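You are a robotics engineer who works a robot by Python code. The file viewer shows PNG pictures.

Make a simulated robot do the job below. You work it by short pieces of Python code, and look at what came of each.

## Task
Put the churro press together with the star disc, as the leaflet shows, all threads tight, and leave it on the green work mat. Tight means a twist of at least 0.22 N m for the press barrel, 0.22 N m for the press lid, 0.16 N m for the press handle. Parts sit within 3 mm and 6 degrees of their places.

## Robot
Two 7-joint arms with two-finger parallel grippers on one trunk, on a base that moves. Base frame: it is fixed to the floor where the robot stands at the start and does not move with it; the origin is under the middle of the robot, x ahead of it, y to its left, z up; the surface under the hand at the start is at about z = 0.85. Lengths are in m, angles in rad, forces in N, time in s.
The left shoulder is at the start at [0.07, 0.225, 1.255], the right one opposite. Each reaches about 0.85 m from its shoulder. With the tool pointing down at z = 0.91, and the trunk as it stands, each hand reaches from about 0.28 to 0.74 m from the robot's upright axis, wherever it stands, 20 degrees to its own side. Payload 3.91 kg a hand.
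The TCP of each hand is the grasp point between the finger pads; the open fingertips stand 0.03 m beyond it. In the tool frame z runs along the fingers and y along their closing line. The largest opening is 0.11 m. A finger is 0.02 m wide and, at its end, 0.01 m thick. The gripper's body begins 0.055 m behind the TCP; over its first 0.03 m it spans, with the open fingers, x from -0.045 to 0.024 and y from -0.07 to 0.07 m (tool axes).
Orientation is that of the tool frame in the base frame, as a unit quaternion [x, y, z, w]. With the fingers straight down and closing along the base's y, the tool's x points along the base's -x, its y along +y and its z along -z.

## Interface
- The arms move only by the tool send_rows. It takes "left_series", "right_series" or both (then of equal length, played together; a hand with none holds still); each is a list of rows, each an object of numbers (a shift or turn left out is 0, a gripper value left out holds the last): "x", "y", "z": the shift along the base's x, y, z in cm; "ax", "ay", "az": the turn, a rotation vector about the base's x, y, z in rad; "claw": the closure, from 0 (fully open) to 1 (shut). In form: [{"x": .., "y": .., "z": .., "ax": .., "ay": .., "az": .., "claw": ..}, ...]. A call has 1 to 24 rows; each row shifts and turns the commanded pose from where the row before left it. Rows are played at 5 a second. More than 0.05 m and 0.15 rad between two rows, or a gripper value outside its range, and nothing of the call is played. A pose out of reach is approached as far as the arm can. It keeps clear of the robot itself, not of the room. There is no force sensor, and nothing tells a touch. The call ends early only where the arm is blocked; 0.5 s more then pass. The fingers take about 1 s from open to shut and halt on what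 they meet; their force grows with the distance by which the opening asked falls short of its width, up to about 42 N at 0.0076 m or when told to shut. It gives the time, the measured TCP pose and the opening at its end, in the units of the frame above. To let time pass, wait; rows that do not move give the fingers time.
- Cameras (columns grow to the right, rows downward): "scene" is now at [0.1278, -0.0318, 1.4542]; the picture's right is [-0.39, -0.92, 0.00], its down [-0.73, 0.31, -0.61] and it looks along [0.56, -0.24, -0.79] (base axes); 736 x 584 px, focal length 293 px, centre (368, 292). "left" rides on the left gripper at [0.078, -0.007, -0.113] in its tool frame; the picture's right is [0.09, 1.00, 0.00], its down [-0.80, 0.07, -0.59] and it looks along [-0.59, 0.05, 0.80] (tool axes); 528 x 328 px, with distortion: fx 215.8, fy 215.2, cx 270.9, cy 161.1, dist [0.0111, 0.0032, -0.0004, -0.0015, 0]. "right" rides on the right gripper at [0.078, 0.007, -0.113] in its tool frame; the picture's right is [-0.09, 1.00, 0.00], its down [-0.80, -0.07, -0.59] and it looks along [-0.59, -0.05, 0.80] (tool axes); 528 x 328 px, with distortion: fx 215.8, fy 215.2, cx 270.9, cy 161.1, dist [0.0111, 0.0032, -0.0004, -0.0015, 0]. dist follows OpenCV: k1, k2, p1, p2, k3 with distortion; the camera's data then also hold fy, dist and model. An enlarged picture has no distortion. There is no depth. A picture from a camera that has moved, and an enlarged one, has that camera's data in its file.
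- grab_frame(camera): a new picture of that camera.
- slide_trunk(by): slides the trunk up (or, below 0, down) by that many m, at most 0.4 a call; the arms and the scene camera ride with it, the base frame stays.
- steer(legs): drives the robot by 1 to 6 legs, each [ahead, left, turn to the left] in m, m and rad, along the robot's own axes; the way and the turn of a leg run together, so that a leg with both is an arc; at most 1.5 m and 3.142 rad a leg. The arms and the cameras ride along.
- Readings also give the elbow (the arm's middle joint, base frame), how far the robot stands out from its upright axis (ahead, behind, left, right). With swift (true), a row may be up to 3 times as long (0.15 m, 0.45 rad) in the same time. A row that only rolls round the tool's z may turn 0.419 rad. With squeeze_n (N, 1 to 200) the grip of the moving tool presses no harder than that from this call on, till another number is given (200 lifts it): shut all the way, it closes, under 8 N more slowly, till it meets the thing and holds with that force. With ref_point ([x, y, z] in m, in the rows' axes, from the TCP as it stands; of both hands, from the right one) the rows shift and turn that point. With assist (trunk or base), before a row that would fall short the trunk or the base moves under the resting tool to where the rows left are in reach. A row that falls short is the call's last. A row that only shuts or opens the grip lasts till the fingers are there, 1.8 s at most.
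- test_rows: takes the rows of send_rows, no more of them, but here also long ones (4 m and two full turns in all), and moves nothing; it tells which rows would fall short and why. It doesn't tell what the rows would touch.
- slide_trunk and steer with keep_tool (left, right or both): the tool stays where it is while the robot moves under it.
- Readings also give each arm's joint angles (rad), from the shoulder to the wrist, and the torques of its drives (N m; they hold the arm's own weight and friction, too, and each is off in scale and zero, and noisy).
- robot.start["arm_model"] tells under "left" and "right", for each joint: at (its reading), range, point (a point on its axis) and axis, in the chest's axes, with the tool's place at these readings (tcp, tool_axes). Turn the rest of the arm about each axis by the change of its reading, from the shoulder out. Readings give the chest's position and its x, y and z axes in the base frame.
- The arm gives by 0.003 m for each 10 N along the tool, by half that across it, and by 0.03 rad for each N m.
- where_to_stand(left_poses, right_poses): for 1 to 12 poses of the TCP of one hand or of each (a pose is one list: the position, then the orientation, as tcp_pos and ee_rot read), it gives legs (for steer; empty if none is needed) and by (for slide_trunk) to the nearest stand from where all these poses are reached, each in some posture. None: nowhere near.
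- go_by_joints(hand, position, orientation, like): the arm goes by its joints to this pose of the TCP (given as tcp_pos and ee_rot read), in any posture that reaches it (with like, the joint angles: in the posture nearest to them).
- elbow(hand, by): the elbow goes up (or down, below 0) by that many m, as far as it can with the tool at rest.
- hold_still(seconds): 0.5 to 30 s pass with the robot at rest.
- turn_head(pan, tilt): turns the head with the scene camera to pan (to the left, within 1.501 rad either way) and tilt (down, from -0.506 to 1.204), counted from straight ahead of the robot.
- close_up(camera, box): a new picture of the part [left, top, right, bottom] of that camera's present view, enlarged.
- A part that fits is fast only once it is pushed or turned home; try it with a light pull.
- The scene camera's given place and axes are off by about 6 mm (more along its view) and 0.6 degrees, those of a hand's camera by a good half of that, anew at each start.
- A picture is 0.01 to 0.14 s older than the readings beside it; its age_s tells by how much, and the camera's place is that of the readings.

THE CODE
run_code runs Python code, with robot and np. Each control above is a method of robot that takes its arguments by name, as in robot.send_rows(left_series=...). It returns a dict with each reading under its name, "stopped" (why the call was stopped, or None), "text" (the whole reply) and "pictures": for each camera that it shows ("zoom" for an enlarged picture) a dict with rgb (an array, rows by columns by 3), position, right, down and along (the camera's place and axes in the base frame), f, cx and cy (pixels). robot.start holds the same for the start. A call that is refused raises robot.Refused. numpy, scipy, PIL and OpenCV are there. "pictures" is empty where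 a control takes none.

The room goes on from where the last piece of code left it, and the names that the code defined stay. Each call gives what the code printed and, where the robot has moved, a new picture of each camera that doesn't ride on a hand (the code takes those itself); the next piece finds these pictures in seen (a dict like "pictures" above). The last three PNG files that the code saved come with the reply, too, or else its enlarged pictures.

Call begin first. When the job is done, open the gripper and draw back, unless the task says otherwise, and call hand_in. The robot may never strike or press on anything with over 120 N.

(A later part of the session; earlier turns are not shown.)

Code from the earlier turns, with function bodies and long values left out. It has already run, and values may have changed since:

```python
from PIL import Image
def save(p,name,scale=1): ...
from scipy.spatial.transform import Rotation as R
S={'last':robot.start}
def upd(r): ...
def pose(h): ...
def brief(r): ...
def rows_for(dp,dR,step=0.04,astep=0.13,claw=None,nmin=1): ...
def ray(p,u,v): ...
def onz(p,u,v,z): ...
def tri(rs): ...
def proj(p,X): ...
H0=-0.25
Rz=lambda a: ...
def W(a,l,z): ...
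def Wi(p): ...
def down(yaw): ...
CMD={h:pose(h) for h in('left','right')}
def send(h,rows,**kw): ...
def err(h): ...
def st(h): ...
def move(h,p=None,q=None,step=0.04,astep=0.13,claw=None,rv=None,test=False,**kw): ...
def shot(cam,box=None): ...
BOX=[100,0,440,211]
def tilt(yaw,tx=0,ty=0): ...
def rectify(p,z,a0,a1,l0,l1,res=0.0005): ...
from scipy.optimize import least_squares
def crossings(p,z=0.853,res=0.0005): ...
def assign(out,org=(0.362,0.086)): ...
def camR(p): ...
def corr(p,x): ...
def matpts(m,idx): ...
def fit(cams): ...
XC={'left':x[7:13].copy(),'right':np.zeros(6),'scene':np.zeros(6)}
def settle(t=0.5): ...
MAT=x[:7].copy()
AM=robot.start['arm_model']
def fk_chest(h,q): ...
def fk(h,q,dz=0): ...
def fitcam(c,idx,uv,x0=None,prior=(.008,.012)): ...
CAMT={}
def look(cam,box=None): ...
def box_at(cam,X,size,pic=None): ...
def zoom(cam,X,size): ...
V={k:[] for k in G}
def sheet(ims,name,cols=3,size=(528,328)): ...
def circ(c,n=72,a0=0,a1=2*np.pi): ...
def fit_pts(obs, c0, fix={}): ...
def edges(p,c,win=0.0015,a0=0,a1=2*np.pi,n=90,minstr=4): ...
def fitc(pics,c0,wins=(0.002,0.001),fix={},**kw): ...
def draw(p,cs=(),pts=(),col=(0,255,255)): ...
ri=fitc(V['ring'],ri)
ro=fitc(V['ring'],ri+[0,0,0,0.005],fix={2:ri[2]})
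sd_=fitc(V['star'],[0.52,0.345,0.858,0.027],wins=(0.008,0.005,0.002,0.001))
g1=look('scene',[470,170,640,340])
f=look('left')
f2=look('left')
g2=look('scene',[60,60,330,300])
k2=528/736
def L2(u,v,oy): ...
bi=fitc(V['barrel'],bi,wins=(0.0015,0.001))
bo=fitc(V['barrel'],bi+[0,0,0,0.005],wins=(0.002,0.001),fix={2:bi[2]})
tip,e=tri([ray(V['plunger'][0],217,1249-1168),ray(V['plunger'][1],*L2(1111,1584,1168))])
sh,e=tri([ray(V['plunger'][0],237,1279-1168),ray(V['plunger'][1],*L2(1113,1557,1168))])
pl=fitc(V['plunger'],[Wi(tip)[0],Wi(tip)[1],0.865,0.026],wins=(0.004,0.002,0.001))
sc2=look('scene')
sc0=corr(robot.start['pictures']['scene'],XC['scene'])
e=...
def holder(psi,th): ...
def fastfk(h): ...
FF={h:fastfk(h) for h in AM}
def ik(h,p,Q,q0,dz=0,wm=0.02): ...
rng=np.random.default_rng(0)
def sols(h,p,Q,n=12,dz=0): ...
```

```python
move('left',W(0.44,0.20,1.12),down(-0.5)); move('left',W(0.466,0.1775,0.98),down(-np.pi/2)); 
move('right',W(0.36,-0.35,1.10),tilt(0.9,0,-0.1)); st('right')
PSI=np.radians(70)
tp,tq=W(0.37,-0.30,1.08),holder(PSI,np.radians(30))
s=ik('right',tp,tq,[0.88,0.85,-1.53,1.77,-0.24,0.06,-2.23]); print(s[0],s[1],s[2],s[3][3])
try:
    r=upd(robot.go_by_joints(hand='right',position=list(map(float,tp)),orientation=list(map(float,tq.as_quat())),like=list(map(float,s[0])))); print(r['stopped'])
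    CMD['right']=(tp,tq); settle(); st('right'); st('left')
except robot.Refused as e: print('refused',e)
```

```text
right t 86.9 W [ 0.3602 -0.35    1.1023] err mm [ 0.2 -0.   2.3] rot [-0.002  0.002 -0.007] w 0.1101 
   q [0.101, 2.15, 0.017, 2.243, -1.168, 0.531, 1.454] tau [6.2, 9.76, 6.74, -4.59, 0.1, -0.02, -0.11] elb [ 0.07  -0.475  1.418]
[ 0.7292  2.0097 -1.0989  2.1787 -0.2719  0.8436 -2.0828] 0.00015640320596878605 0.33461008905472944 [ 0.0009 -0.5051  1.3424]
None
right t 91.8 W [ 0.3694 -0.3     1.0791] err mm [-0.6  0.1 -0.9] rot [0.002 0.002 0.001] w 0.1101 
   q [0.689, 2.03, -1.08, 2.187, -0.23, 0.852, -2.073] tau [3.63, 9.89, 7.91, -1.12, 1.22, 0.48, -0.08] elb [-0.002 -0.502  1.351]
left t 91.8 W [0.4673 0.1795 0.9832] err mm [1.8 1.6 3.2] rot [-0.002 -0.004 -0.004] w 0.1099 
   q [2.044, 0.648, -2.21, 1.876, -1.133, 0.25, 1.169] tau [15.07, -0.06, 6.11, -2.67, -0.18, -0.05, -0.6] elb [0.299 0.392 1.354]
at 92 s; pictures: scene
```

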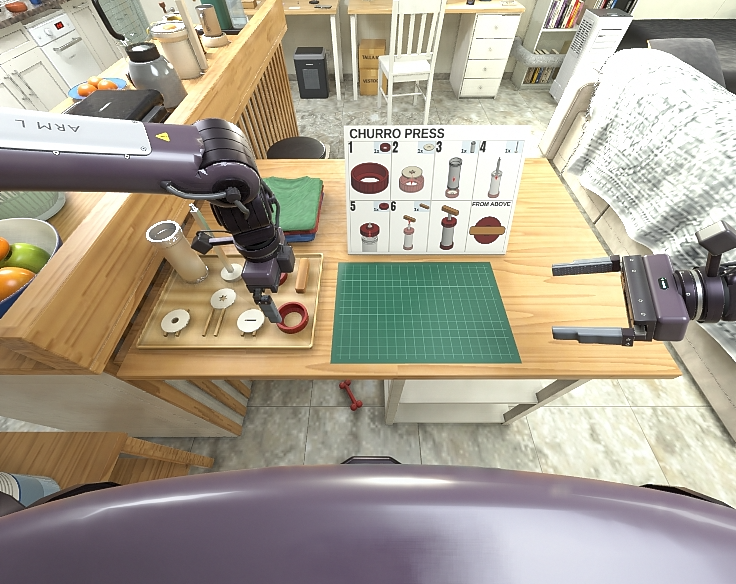

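```python
CMD['left']=(CMD['left'][0]+np.array([.0015,.0001,.0023]),CMD['left'][1])
CAMT['left']=(np.array([0.0782,-0.0068,-0.1131]),CAMT['left'][1]); CAMT['right']=(np.array([0.0782,0.0068,-0.1131]),CAMT['right'][1])
def tool_of(pic):
    raw=pic['raw']; h=raw['cam']; Q=camR(raw)*CAMT[h][1].inv()
    return np.array(raw['position'])-Q.apply(CAMT[h][0]),Q
LOG={'left':[],'right':[]}
def est(h,pr=True):
    p=look(h); P,Q=tool_of(p); pr_,Qr=pose(h)
    LOG[h].append((P-CMD[h][0],pr_-CMD[h][0],Q.inv().apply(pr_-P),(Q*CMD[h][1].inv()).as_rotvec()))
    if pr: print(h,'cam-tcp W',Wi(P),'minus cmd mm',(1000*Rz(-H0).apply(P-CMD[h][0])).round(1),'read minus cmd',(1000*Rz(-H0).apply(pr_-CMD[h][0])).round(1),'rot',Rz(-H0).apply((Q*CMD[h][1].inv()).as_rotvec()).round(4),'w',S['last'][h+'_width'])
    return P,Q
def claw(w): return float(np.clip(1-w/0.11,0,1))
def grip(h,c,n=1,**kw): return send(h,[{'claw':c}]*n,**kw)
grip('left',claw(0.094))
move('left',W(0.466,0.1775,0.93)); settle(); P,Q=est('left')
z=zoom('left',W(0.466,0.1775,0.87),190)
c=fitc([z],ri,fix={2:0.8765}); c2=fitc([z],ro,fix={2:0.8765}); c3=fitc([z],ri,fix={3:0.0306})
Image.fromarray(draw(z,[c,c2])).save('a.png')
```

```text
left cam-tcp W [0.4675 0.1786 0.9325] minus cmd mm [1.5 1.1 2.5] read minus cmd [-0.8  1.1  0.3] rot [-0.0028 -0.003  -0.0013] w 0.0941
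circle [0.4674 0.1761 0.8765 0.0309] med 0.155 n [90]
circle [0.4674 0.1761 0.8765 0.0357] med 0.103 n [90]
circle [0.4673 0.1767 0.8778 0.0306] med 0.143 n [90]
at 94 s; pictures: scene, a.png
```

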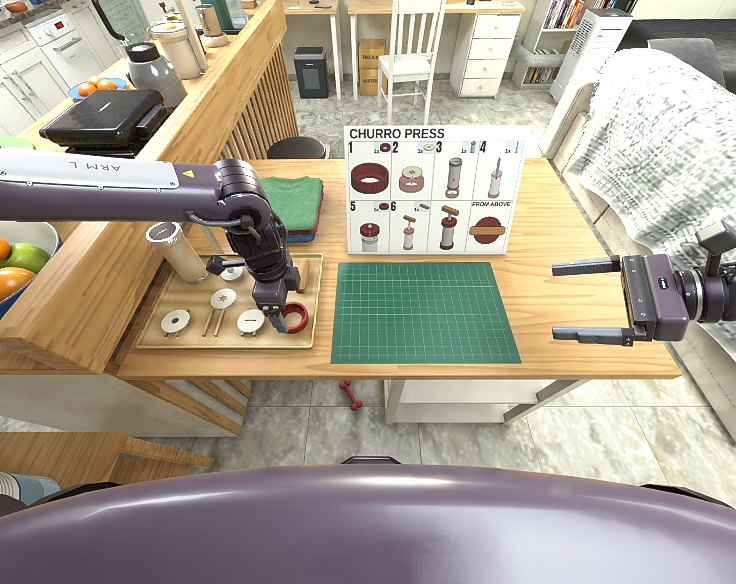

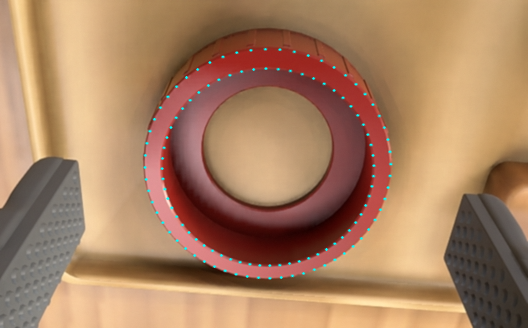

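```python
move('left',W(0.466,0.1755,0.890),step=0.015); settle(); est('left')
grip('left',1.0,squeeze_n=20); settle(); P,Q=est('left'); st('left')
z=zoom('left',W(0.466,0.1775,0.87),190); c=fitc([z],[0.4665,0.1765,0.8775,0.0307],fix={3:0.0307}); print('in tool',Q.inv().apply(W(*c[:3])-P))
move('left',W(0.466,0.1755,0.94),step=0.015); settle(); P,Q=est('left')
z2=zoom('left',W(0.466,0.1775,0.92),190); c2=fitc([z2],c+[0,0,0.05,0],fix={3:0.0307}); RINGT=Q.inv().apply(W(*c2[:3])-P); print('in tool',RINGT)
sheet([draw(z,[c]),draw(z2,[c2])],'a.png',cols=2)
```

```text
left cam-tcp W [0.4662 0.1784 0.8905] minus cmd mm [0.2 2.9 0.5] read minus cmd [-1.4  1.3  0.1] rot [-0.0013 -0.0016 -0.0015] w 0.0941
left cam-tcp W [0.4661 0.1785 0.891 ] minus cmd mm [0.1 3.  1. ] read minus cmd [-0.8  1.8 -1.8] rot [-0.002  -0.003  -0.0013] w 0.0702
left t 98.2 W [0.4652 0.1773 0.8882] err mm [-0.3  1.9 -1.8] rot [-0.    -0.003 -0.004] w 0.0702 
   q [1.787, 0.623, -2.203, 1.775, -1.04, 0.068, 1.121] tau [15.07, 1.41, 5.83, -1.44, -0.25, -0.07, -0.54] elb [0.322 0.385 1.296]
circle [0.4667 0.1781 0.8771 0.0307] med 0.151 n [90]
in tool [-0.0004  0.0006  0.0139]
left cam-tcp W [0.4661 0.1762 0.9416] minus cmd mm [0.1 0.7 1.6] read minus cmd [-0.6  1.1  0. ] rot [ 0.0004 -0.0038 -0.0033] w 0.0702
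circle [0.4668 0.1758 0.9276 0.0307] med 0.101 n [90]
in tool [-0.0004  0.0006  0.014 ]
at 100 s; pictures: scene, a.png
```

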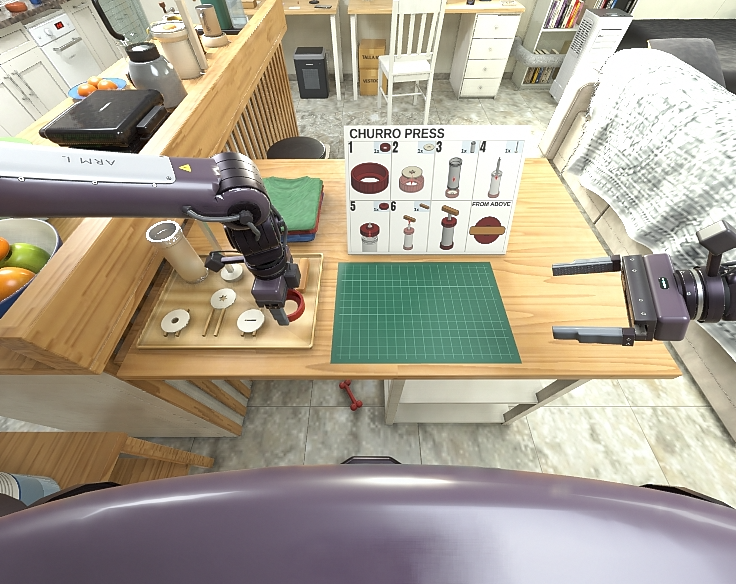

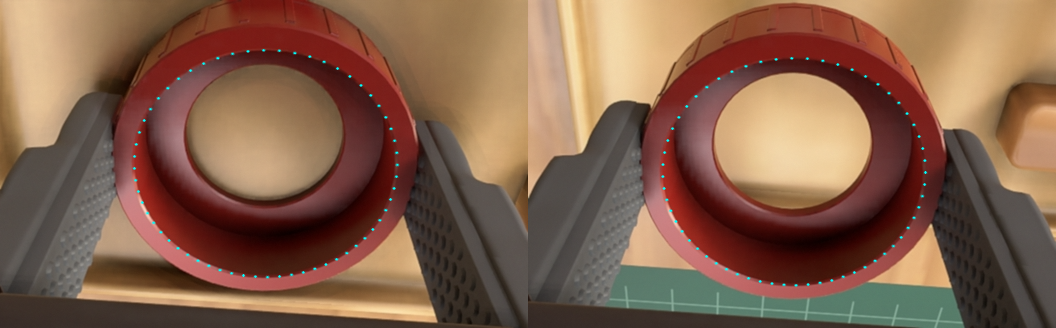

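```python
SITE=np.array([0.47,0.0])
move('left',W(*SITE,0.94),step=0.03); move('left',W(*SITE,0.895),step=0.015)
for zt in (0.890,0.888,0.886):
    move('left',W(*SITE,zt)); settle(); P,Q=est('left'); st('left')
    z=zoom('left',P-[0,0,0.014],190); c=fitc([z],np.r_[Wi(P+Q.apply(RINGT)),0.0307],fix={3:0.0307}); print('in tool',Q.inv().apply(W(*c[:3])-P))
s1=zoom('scene',W(*SITE,0.87),70)
sheet([z,s1],'a.png',cols=2)
```

```text
left cam-tcp W [ 0.4683 -0.0007  0.8906] minus cmd mm [-1.7 -0.7  0.6] read minus cmd [-1.  -0.7 -0.9] rot [-0.0076 -0.0016 -0.0039] w 0.0702
left t 103.9 W [ 0.469  -0.0007  0.8891] err mm [-1.1 -0.4 -0.9] rot [-0.004  0.002 -0.004] w 0.0702 
   q [1.691, 0.127, -2.061, 1.51, -1.096, 0.145, 1.389] tau [17.58, 2.72, 6.45, -2.28, -0.09, -0.03, -0.57] elb [0.371 0.246 1.28 ]
circle [ 0.4686 -0.0011  0.8772  0.0307] med 0.167 n [90]
in tool [-0.0003  0.0002  0.0135]
left cam-tcp W [ 0.468  -0.0008  0.8891] minus cmd mm [-2.  -0.8  1.1] read minus cmd [-1.9 -0.9  0.7] rot [-0.0047 -0.0012 -0.0033] w 0.0702
left t 104.9 W [ 0.4681 -0.0009  0.8887] err mm [-2.1 -0.4  0.7] rot [-0.004  0.002 -0.004] w 0.0702 
   q [1.688, 0.127, -2.063, 1.506, -1.094, 0.143, 1.388] tau [17.12, 2.08, 6.53, -2.54, -0.14, -0.12, -0.56] elb [0.372 0.244 1.279]
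circle [ 0.4683 -0.0012  0.8755  0.0307] med 0.156 n [90]
in tool [-0.0003  0.0002  0.0136]
left cam-tcp W [ 0.469  -0.0002  0.887 ] minus cmd mm [-1.  -0.2  1. ] read minus cmd [-0.7 -1.1 -0.5] rot [-0.0054 -0.002  -0.0029] w 0.0702
left t 105.9 W [ 0.4693 -0.0011  0.8855] err mm [-1.  -0.9 -0.5] rot [-0.004 -0.001 -0.004] w 0.0702 
   q [1.682, 0.124, -2.066, 1.497, -1.091, 0.14, 1.384] tau [16.89, 2.34, 6.34, -1.97, -0.21, -0.06, -0.43] elb [0.369 0.244 1.279]
circle [ 0.4693 -0.0006  0.8735  0.0307] med 0.172 n [90]
in tool [-0.0003  0.0002  0.0136]
at 106 s; pictures: scene, a.png
```

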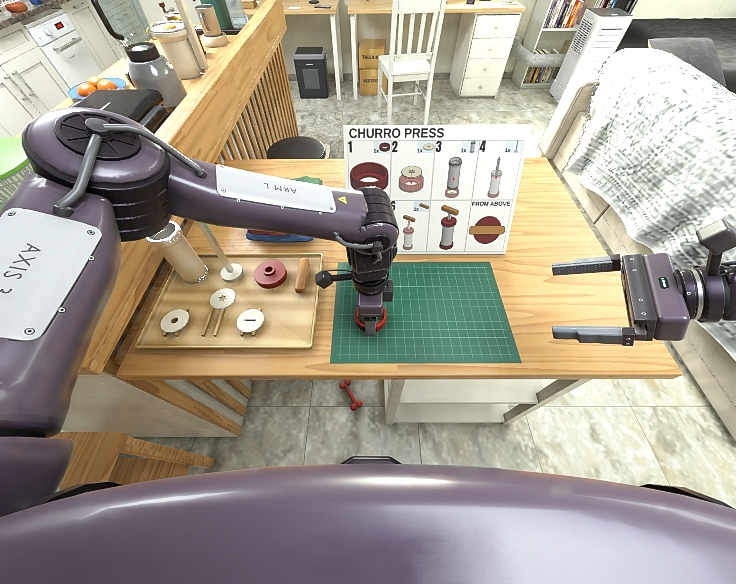

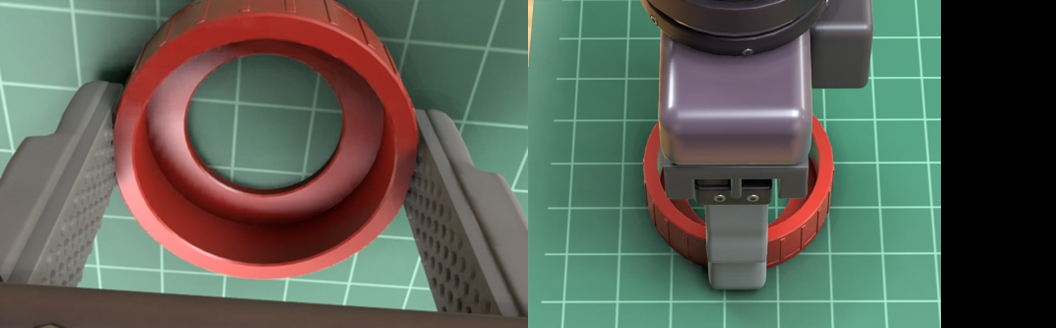

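```python
def matfix(cam,box=BOX,pr=True):
    c=look(cam,box); out,uv=crossings(c,MAT[2]); 
    d=(out-MAT[:2])/0.02; idx=np.round(d); good=(np.linalg.norm(d-idx,axis=1)<0.25)&(idx[:,0]>=1)&(idx[:,0]<=13)&(idx[:,1]<=-1)&(idx[:,1]>=-19)
    e,rms=fitcam(c,idx[good],uv[good],prior=(.002,.005))
    r_=np.linalg.norm(proj(corr(c,e),matpts(MAT,idx[good]))-uv[good],axis=1); g2=r_<0.8
    e,rms=fitcam(c,idx[good][g2],uv[good][g2],prior=(.002,.005))
    if pr: print('matfix',cam,g2.sum(),'of',len(out),(e*1000).round(1),'rms',round(rms,2))
    return e
def tool_true(pic,e):
    # tool pose that goes with the mat-refined camera
    h=pic['raw']['cam']; p2=corr(pic,e); Rc=camR(p2)*R.from_rotvec(XC[h][3:]).inv(); pos=np.array(p2['position'])-Rc.apply(XC[h][:3])
    Q=Rc*CAMT[h][1].inv(); return pos-Q.apply(CAMT[h][0]),Q
def truth(h,pr=True):
    e=matfix(h,pr=pr); P,Q=tool_true(look(h),e)
    if pr: print(h,'TRUE W',Wi(P),'minus cmd',(1000*Rz(-H0).apply(P-CMD[h][0])).round(1),'rot',Rz(-H0).apply((Q*CMD[h][1].inv()).as_rotvec()).round(4))
    return P,Q,e
truth('left')
move('left',W(*SITE,0.8845)); settle(); est('left'); st('left'); truth('left')
grip('left',claw(0.094)); move('left',W(*SITE,0.94),step=0.02); settle(); est('left'); P,Q,e=truth('left')
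z=corr(zoom('left',W(*SITE,0.87),170),e); s1=zoom('scene',W(*SITE,0.87),70)
c=fitc([z],[0.4693,-0.0006,0.8735,0.0307]) ; c=fitc([z],[0.4693,-0.0006,0.8735,0.0307],fix={3:0.0307})
sheet([draw(z,[c]),draw(s1,[c])],'a.png',cols=2)
```

```text
matfix left 38 of 40 [ 0.5 -0.   0.1  0.3  0.1  0.3] rms 0.07
left TRUE W [ 0.4695 -0.0002  0.8869] minus cmd [-0.5 -0.2  0.9] rot [-0.0051 -0.0023 -0.003 ]
left cam-tcp W [ 0.469  -0.0002  0.887 ] minus cmd mm [-1.  -0.2  2.5] read minus cmd [-0.8 -1.2  1. ] rot [-0.0046 -0.0031 -0.0025] w 0.0702
left t 106.8 W [ 0.4692 -0.0012  0.8855] err mm [-1.1 -0.9  1. ] rot [-0.006 -0.002 -0.001] w 0.0702 
   q [1.682, 0.124, -2.066, 1.497, -1.091, 0.14, 1.384] tau [16.43, 1.94, 5.56, -2.0, -0.2, -0.15, -0.59] elb [0.372 0.239 1.279]
matfix left 39 of 40 [0.5 0.1 0.2 0.4 0.1 0.3] rms 0.07
left TRUE W [ 0.4695 -0.0002  0.8869] minus cmd [-0.5 -0.2  2.4] rot [-0.0041 -0.0033 -0.0027]
left cam-tcp W [0.4696 0.0014 0.9401] minus cmd mm [-0.4  1.4  0.1] read minus cmd [-1.   0.8 -2. ] rot [-0.0027 -0.0026 -0.0021] w 0.094
matfix left 72 of 73 [ 0.  -0.3 -0.6 -0.3 -0.3  0.2] rms 0.07
left TRUE W [0.4696 0.002  0.9404] minus cmd [-0.4  2.   0.4] rot [-0.003  -0.0025 -0.0025]
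Traceback (most recent call last):
  File "code25", line 22, in <module>
    c=fitc([z],[0.4693,-0.0006,0.8735,0.0307]) ; c=fitc([z],[0.4693,-0.0006,0.8735,0.0307],fix={3:0.0307})
  File "code17", line 36, in fitc
    c,e=fit_pts(obs,c,fix)
        ~~~~~~~^^^^^^^^^^^
  File "code17", line 17, in fit_pts
    s=least_squares(res,np.array(c0,float)[free],loss='cauchy',f_scale=0.3,x_scale=0.001)
  File "code17", line 15, in res
    c=full(x); P=O+D*((c[2]-O[:,2])/D[:,2])[:,None]
                            ~^^^^^
IndexError: too many indices for array: array is 1-dimensional, but 2 were indexed
at 109 s; pictures: scene, 202_zoom.png, 205_zoom.png, 207_zoom.png
```

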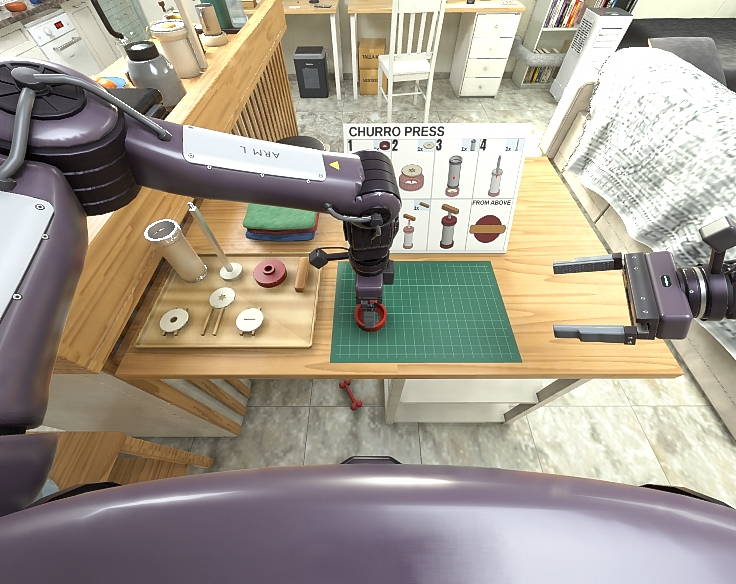

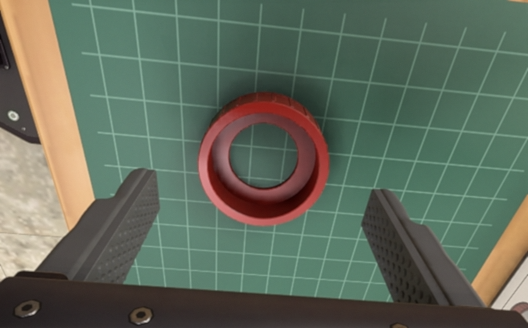

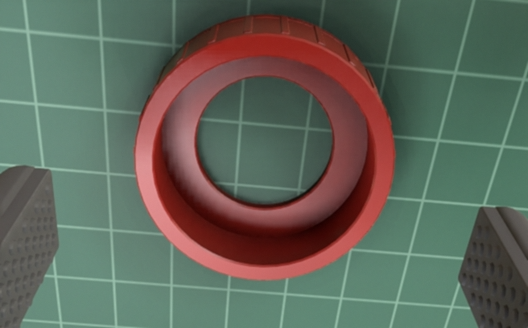

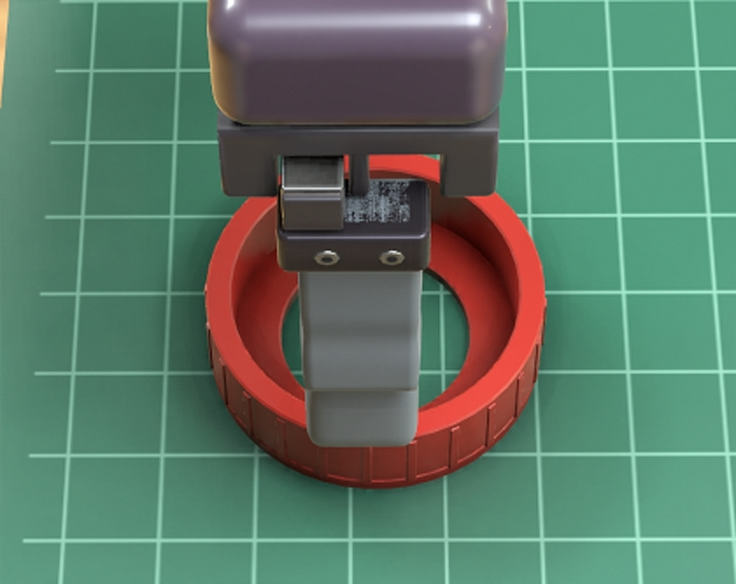

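```python
c=fitc([z],[0.4693,-0.0006,0.8735,0.0307],fix={3:0.0307}); RING=c.copy()
c2=fitc([z,s1],c); print(S['last']['chest position'],S['last']['chest axes'])
ch=fitc([z],[c[0],c[1],0.854,0.0203],fix={3:0.0203},wins=(0.001,0.001))
move('left',W(0.46,0.10,1.0),down(-0.8)); move('left',W(0.48,0.33,1.0),down(0)); grip('left',claw(0.078))
move('left',W(0.505,0.352,0.95),step=0.02); settle(); P,Q=est('left'); st('left')
z=zoom('left',W(0.525,0.353,0.857),160); d=fitc([z],sd_,fix={2:0.8571}); 
s2=look('scene',[100,150,330,360])
sheet([draw(z,[d]),s2],'a.png',cols=2,size=(736,584))
```

```text
circle [ 0.4697 -0.0008  0.873   0.0307] med 0.159 n [90]
circle [ 0.4697 -0.0011  0.8717  0.0307] med 0.18 n [90, 75]
[-0.0111, -0.1518, 1.249] [[0.9676, -0.2525, -0.0032], [0.2525, 0.9676, 0.0019], [0.0027, -0.0026, 1.0]]
circle [0.4697 0.0008 0.8589 0.0203] med 0.134 n [90]
left cam-tcp W [0.5068 0.353  0.9523] minus cmd mm [1.8 1.  2.3] read minus cmd [0.2 0.8 0.3] rot [ 0.0059 -0.0006 -0.0025] w 0.0784
left t 116.2 W [0.5052 0.3528 0.9503] err mm [0.4 0.7 0.3] rot [ 0.006 -0.001 -0.005] w 0.0784 
   q [1.894, 0.965, -2.169, 1.573, -1.241, 0.176, 2.155] tau [15.57, -0.8, 7.03, -1.72, -0.14, -0.12, -0.52] elb [0.251 0.464 1.3  ]
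circle [0.5253 0.3517 0.8571 0.0297] med 0.06 n [90]
at 116 s; pictures: scene, a.png
```

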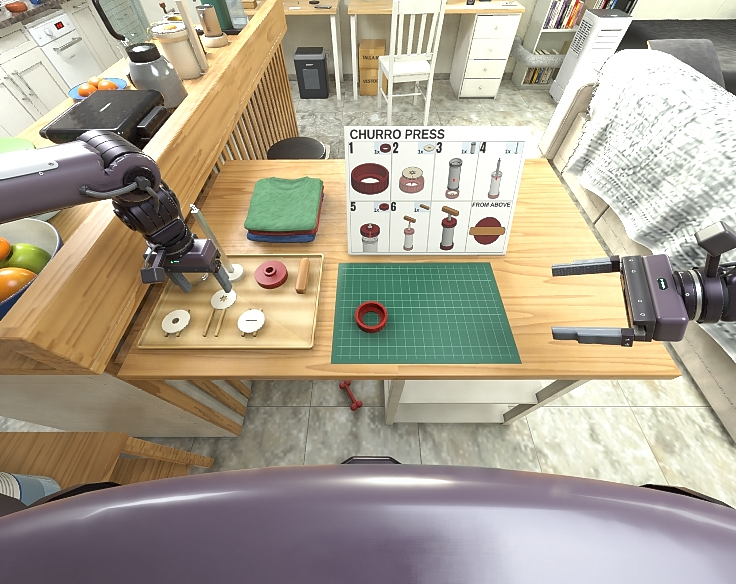

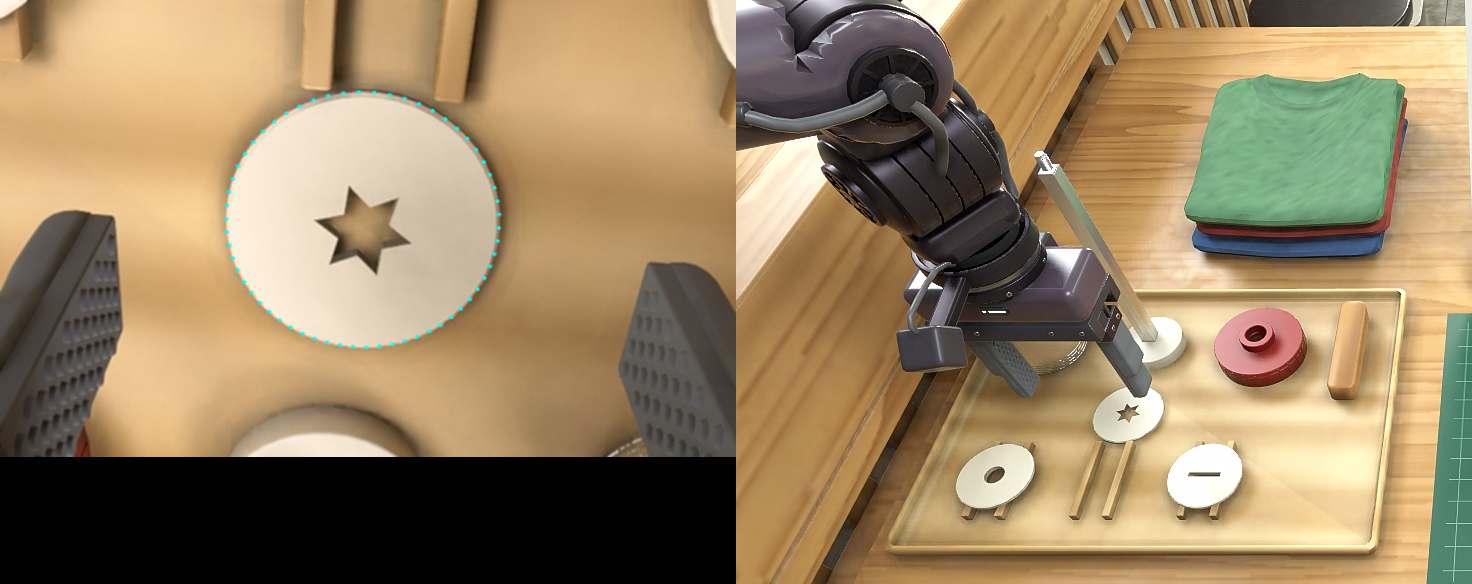

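```python
move('right',W(0.56,-0.10,1.03),holder(np.radians(88),np.radians(-8))); settle(); st('right')
move('left',W(0.505,0.352,0.905),step=0.02); settle()
a=zoom('right',W(0.56,0.35,0.98),220)
move('left',W(0.515,0.352,0.90),step=0.02); settle(); P,Q=est('left')
b=zoom('right',W(0.56,0.35,0.98),220)
sheet([a,b],'a.png',cols=2,size=(792,492))
```

```text
right t 118.8 W [ 0.5603 -0.0988  1.0292] err mm [ 0.5  1.1 -0.8] rot [ 0.003  0.004 -0.003] w 0.1101 
   q [0.84, 0.789, -1.103, 1.304, -0.415, 1.103, -2.328] tau [15.25, 4.93, 9.02, 3.86, 1.1, 0.68, -0.09] elb [ 0.239 -0.426  1.113]
left cam-tcp W [0.5144 0.3536 0.9003] minus cmd mm [-0.6  1.6  0.3] read minus cmd [-0.8  0.5 -0.8] rot [ 0.0037 -0.0006 -0.0037] w 0.0784
at 122 s; pictures: scene, a.png
```

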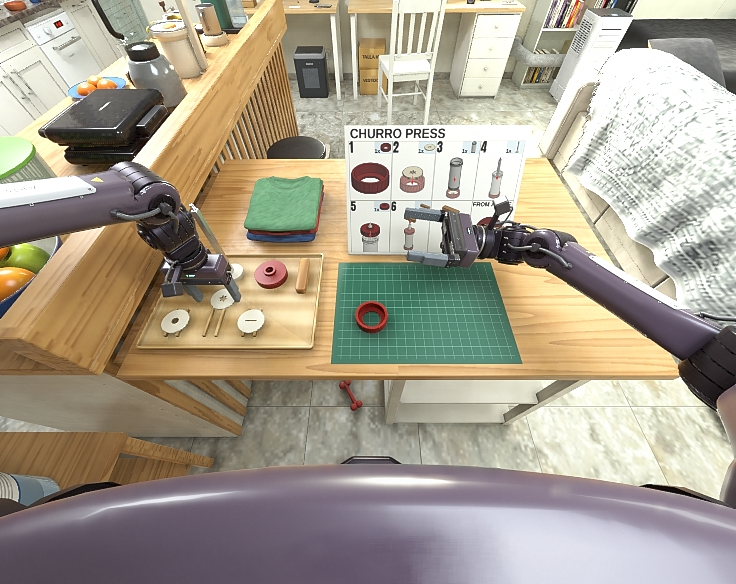

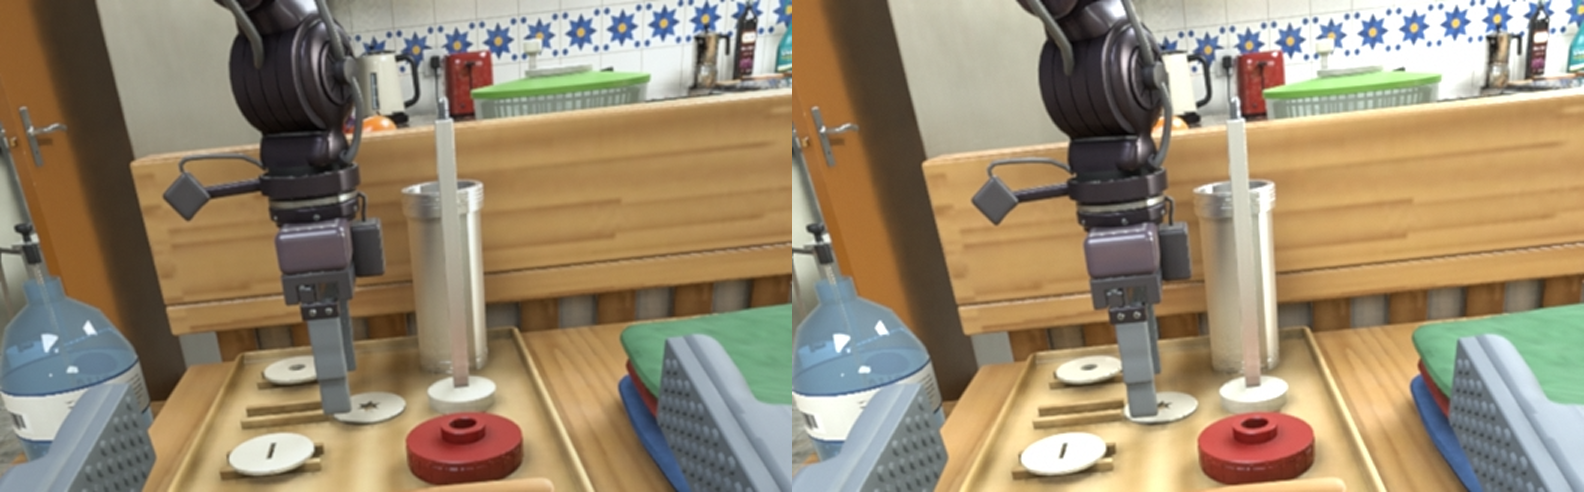

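```python
def rel_fit(cam,c0,size,fix,e=None,wins=(0.002,0.001)):
    z=zoom(cam,W(*c0[:3]),size)
    if e is not None: z=corr(z,e)
    c=fitc([z],c0,fix=fix,wins=wins); P,Q=tool_of(z) if e is None else tool_true(look(cam),e)
    print('   target-TCP (a,l,z) mm',(1000*(c[:3]-Wi(P))).round(1),'tool',(1000*Q.inv().apply(W(*c[:3])-P)).round(1)); return c,z,c[:3]-Wi(P)
move('left',W(0.5253,0.3515,0.892),step=0.01); settle(); est('left')
d,z,off=rel_fit('left',[0.5253,0.352,0.858,0.0295],190,{3:0.0295})
ims=[draw(z,[d])]
for zt in (0.888,0.886,0.8845):
    move('left',W(0.5253,0.3515,zt)); settle(); est('left'); print(S['last']['left_joint torques'])
    d,z,off=rel_fit('left',d,190,{3:0.0295})
ims+=[draw(z,[d]),zoom('right',W(0.525,0.35,0.865),88),zoom('scene',W(0.525,0.35,0.865),70)]
sheet(ims,'a.png',cols=2,size=(792,492))
```

```text
left cam-tcp W [0.525  0.3531 0.893 ] minus cmd mm [-0.3  1.6  1. ] read minus cmd [ 0.3  0.3 -1.2] rot [ 0.005  -0.0015 -0.0019] w 0.0784
circle [0.5233 0.3535 0.858  0.0295] med 0.074 n [90]
   target-TCP (a,l,z) mm [ -1.7   0.5 -34.9] tool [ 1.8  0.3 34.9]
left cam-tcp W [0.5253 0.3529 0.889 ] minus cmd mm [0.  1.4 1. ] read minus cmd [-1.2  1.6 -1.3] rot [ 0.0055 -0.0015 -0.0032] w 0.0784
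[16.19, 0.26, 6.62, -2.64, -0.13, -0.05, -0.52]
circle [0.5246 0.3527 0.8583 0.0295] med 0.067 n [90]
   target-TCP (a,l,z) mm [ -0.8  -0.2 -30.6] tool [ 0.8 -0.3 30.6]
left cam-tcp W [0.5251 0.3538 0.8874] minus cmd mm [-0.2  2.3  1.4] read minus cmd [-0.1  0.3  0. ] rot [ 0.0044  0.0009 -0.0031] w 0.0784
[16.07, 0.08, 6.09, -2.16, -0.2, -0.17, -0.52]
circle [0.524  0.3531 0.8581 0.0295] med 0.067 n [90]
   target-TCP (a,l,z) mm [ -1.1  -0.7 -29.3] tool [ 1.1 -0.8 29.3]
left cam-tcp W [0.5236 0.3524 0.8859] minus cmd mm [-1.7  0.9  1.4] read minus cmd [-1.   1.6 -0.2] rot [ 0.0059 -0.001  -0.0047] w 0.0784
[16.21, 0.3, 5.84, -2.45, -0.19, -0.07, -0.56]
circle [0.5233 0.3519 0.8582 0.0295] med 0.061 n [90]
   target-TCP (a,l,z) mm [ -0.3  -0.5 -27.7] tool [ 0.3 -0.7 27.7]
at 127 s; pictures: scene, a.png
```

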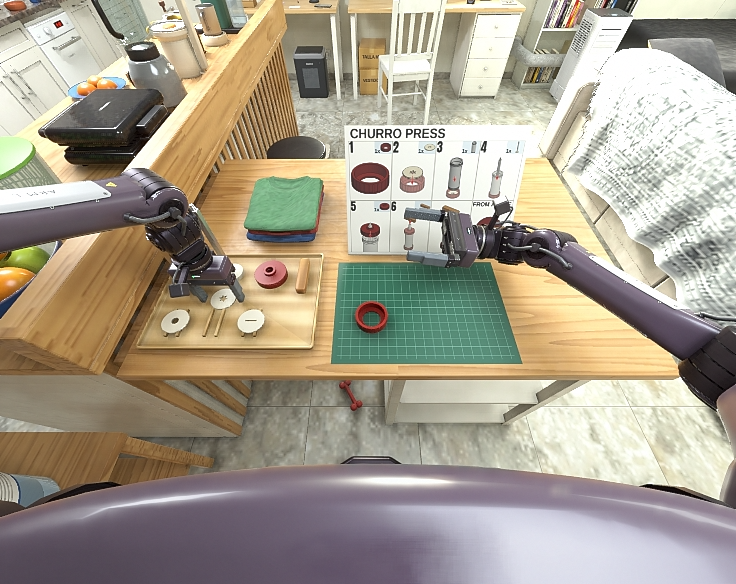

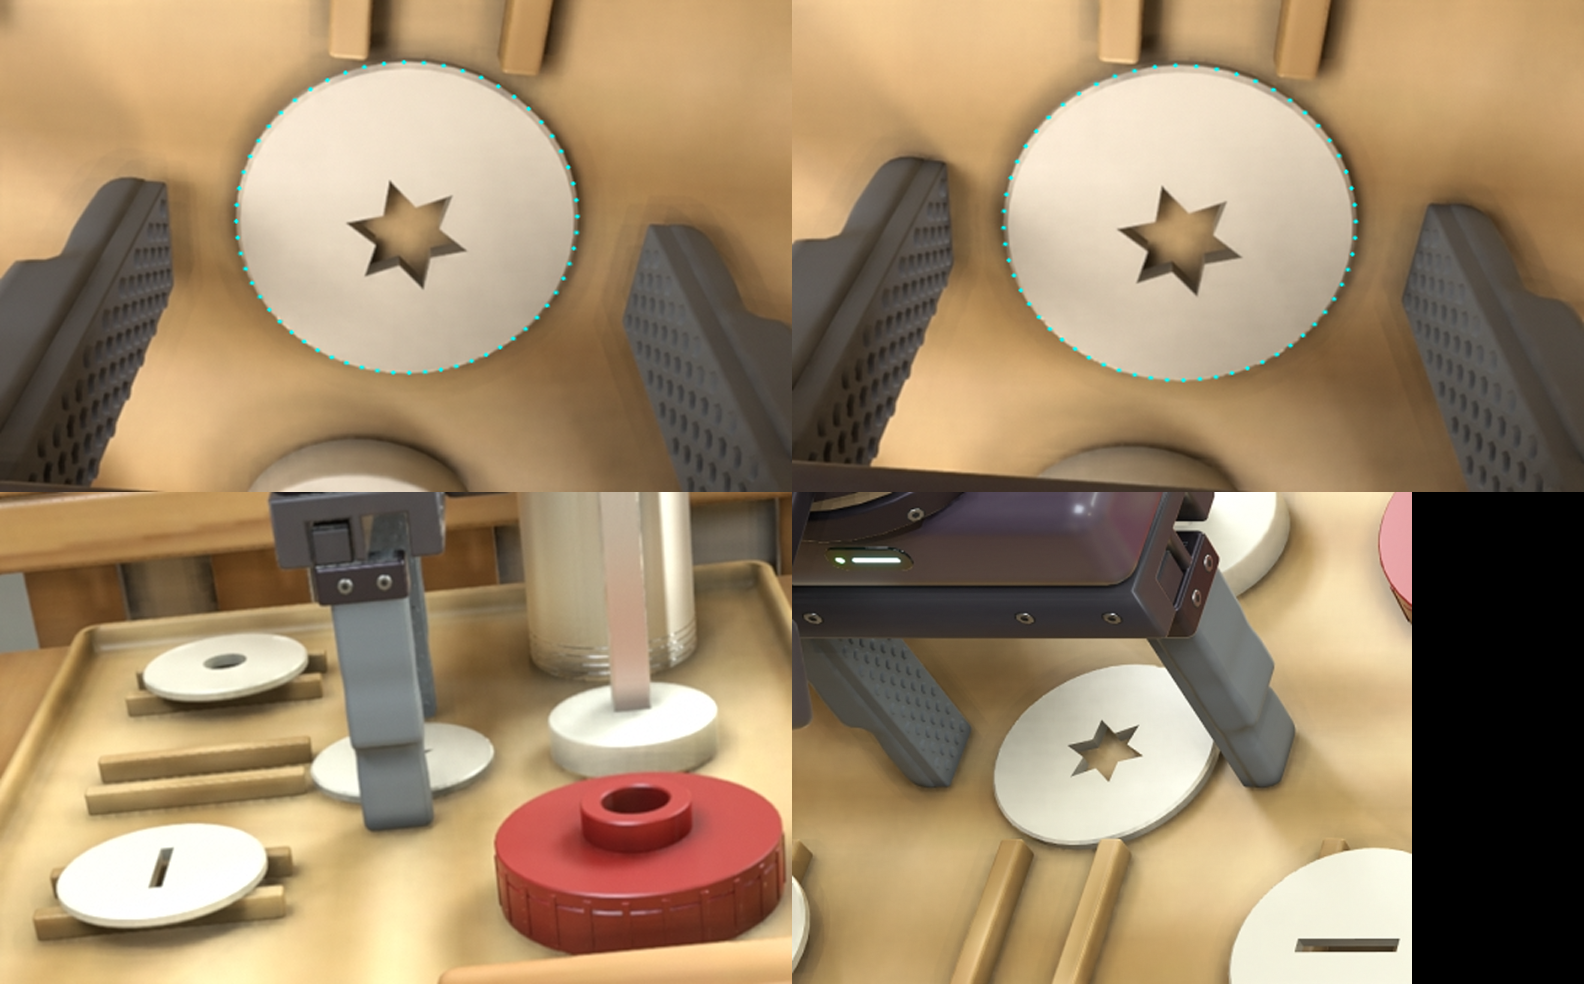

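```python
for zt in (0.883,0.8815,0.880):
    move('left',W(0.5253,0.3515,zt)); settle(); est('left'); print(S['last']['left_joint torques'])
    prev=off[2]; d,z,off=rel_fit('left',d,190,{3:0.0295})
    if off[2]-prev<0.0005: break
sheet([draw(z,[d]),zoom('scene',W(0.525,0.35,0.865),70)],'a.png',cols=2,size=(792,492))
```

```text
left cam-tcp W [0.5254 0.3529 0.8863] minus cmd mm [0.1 1.4 3.3] read minus cmd [-0.9 -0.1  0.9] rot [ 0.0032 -0.0014 -0.0038] w 0.078
[15.32, 0.09, 6.38, -1.81, 0.29, 0.12, -0.48]
circle [0.5244 0.3529 0.8587 0.0295] med 0.081 n [90]
   target-TCP (a,l,z) mm [ -1.   -0.  -27.7] tool [ 1.  -0.1 27.7]
at 128 s; pictures: scene, a.png
```

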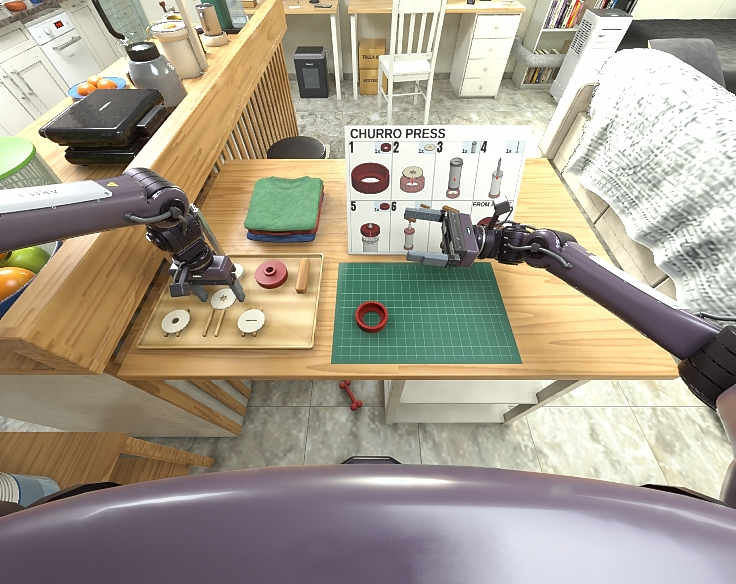

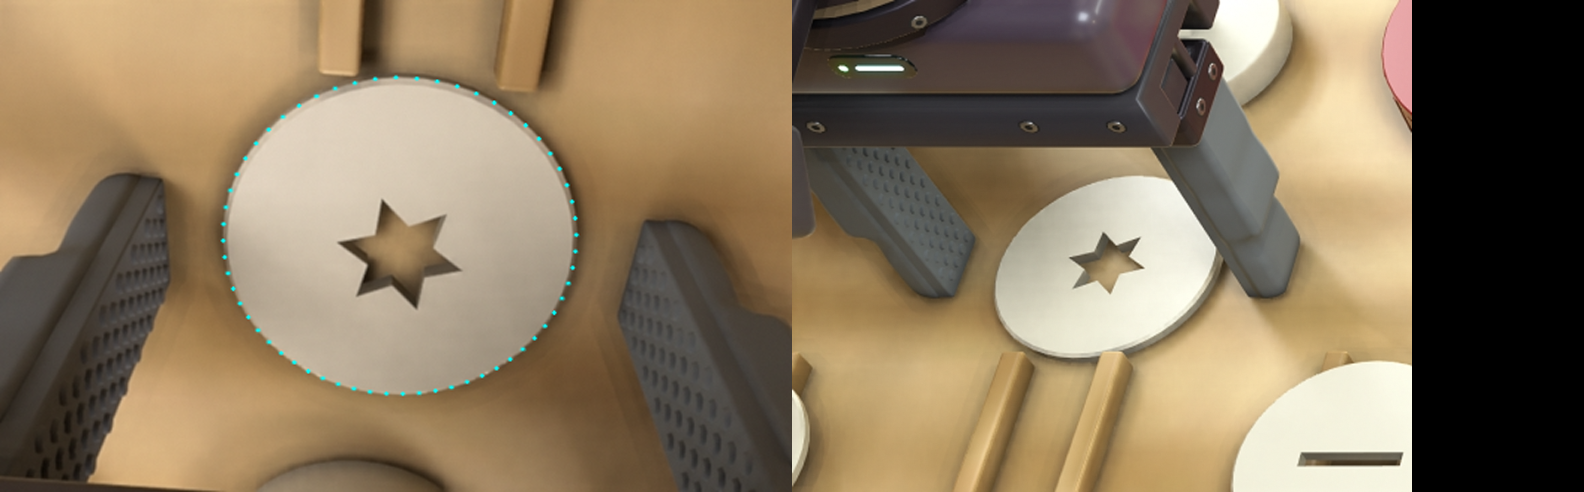

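```python
move('left',W(0.5253,0.3515,0.8837)); grip('left',1.0,squeeze_n=15); settle(); est('left')
d,z,off=rel_fit('left',d,190,{3:0.0295}); ims=[draw(z,[d])]
move('left',W(0.5253,0.3515,0.905),step=0.007); settle(); P,Q=est('left')
d2,z,off=rel_fit('left',np.r_[Wi(P)+off,0.0295],190,{3:0.0295})
ims+=[draw(z,[d2]),zoom('right',W(0.525,0.35,0.875),88),zoom('scene',W(0.525,0.35,0.875),70)]
sheet(ims,'a.png',cols=2,size=(792,492))
```

```text
left cam-tcp W [0.5246 0.3509 0.8854] minus cmd mm [-0.7 -0.6  1.7] read minus cmd [-0.4  0.5 -0.3] rot [ 0.001  -0.0082 -0.0041] w 0.0576
circle [0.5239 0.3512 0.858  0.0295] med 0.075 n [90]
   target-TCP (a,l,z) mm [ -0.7   0.3 -27.4] tool [ 1.   0.3 27.4]
left cam-tcp W [0.5242 0.3524 0.9047] minus cmd mm [-1.1  0.9 -0.3] read minus cmd [-1.2  1.1 -1.7] rot [ 0.0006 -0.0054 -0.0033] w 0.0576
circle [0.5231 0.3526 0.8777 0.0295] med 0.156 n [90]
   target-TCP (a,l,z) mm [ -1.1   0.2 -27.1] tool [ 1.3  0.2 27.1]
at 132 s; pictures: scene, a.png
```

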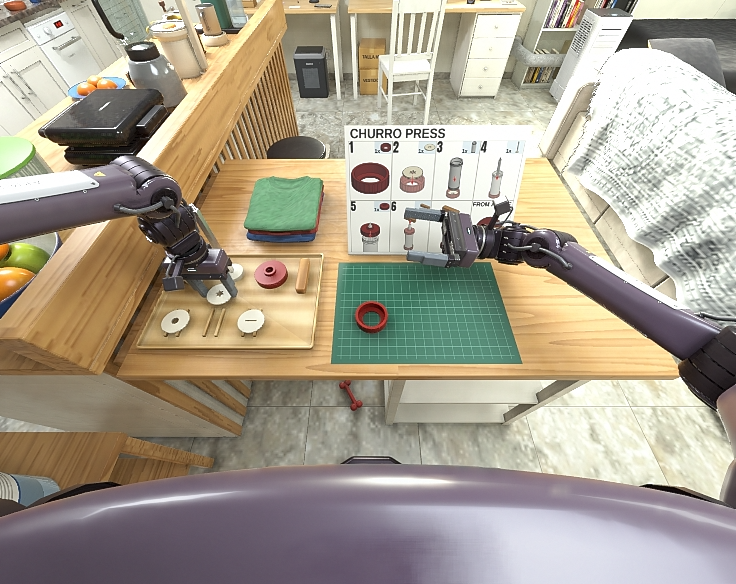

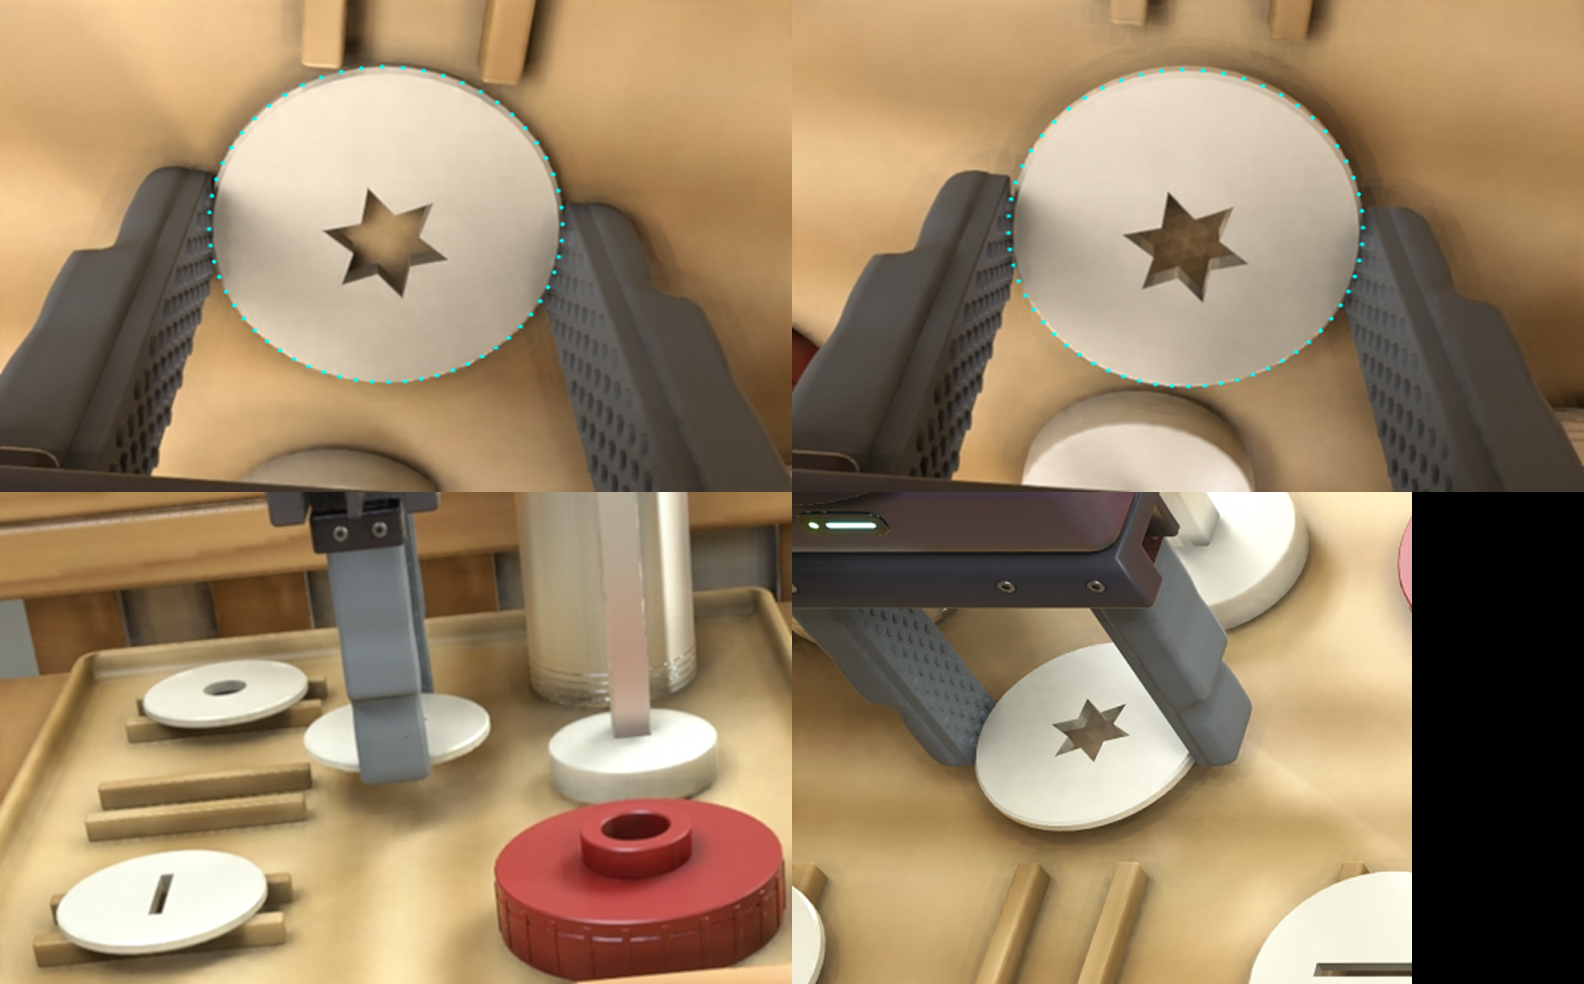

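```python
move('right',W(0.47,-0.20,0.98),holder(np.radians(85),np.radians(5))); move('right',W(0.46,-0.16,0.93),holder(np.radians(85),np.radians(5)))
move('left',W(0.49,0.34,0.94),step=0.02); move('left',W(0.47,0.0,0.94),step=0.03); move('left',W(0.47,0.0,0.915),step=0.01); settle(); est('left'); P,Q,e=truth('left'); st('left'); st('right')
d2,z,off=rel_fit('left',np.r_[Wi(P)+off,0.0295],190,{3:0.0295},e=e)
print('disc-ring mm',(1000*(d2-RING)).round(1))
sheet([draw(z,[d2,RING]),draw(zoom('right',W(0.47,0,0.88),120),[d2,RING]),draw(zoom('scene',W(0.47,0,0.88),70),[d2,RING])],'a.png',cols=2,size=(792,492))
```

```text
left cam-tcp W [0.4685 0.0009 0.9157] minus cmd mm [-1.5  0.9  0.7] read minus cmd [-0.1 -0.5 -0.6] rot [ 0.0025 -0.0052 -0.0064] w 0.0576
matfix left 42 of 42 [-0.3  1.3  0.5  0.2  2.6 -1.8] rms 0.07
left TRUE W [0.4698 0.0011 0.9161] minus cmd [-0.2  1.1  1.1] rot [ 0.0035 -0.0049 -0.0034]
left t 140.7 W [ 0.4699 -0.0005  0.9144] err mm [-0.2 -0.4 -0.6] rot [ 0.001 -0.004 -0.005] w 0.0576 
   q [1.651, 0.171, -1.936, 1.515, -1.223, 0.091, 2.918] tau [17.44, 2.44, 7.04, -1.73, -0.14, -0.04, -0.53] elb [0.37  0.254 1.276]
right t 140.7 W [ 0.4591 -0.161   0.93  ] err mm [-1.1 -0.8  0. ] rot [ 0.002 -0.001 -0.001] w 0.1101 
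   q [0.646, 1.086, -1.206, 1.555, -0.349, 0.983, -2.485] tau [11.23, 7.18, 8.36, 2.86, 0.93, 0.88, -0.12] elb [ 0.165 -0.482  1.137]
circle [0.4682 0.0015 0.8896 0.0295] med 0.196 n [90]
   target-TCP (a,l,z) mm [ -1.6   0.4 -26.5] tool [ 1.8  0.3 26.5]
disc-ring mm [-1.5  2.2 16.7 -1.2]
at 141 s; pictures: scene, a.png
```

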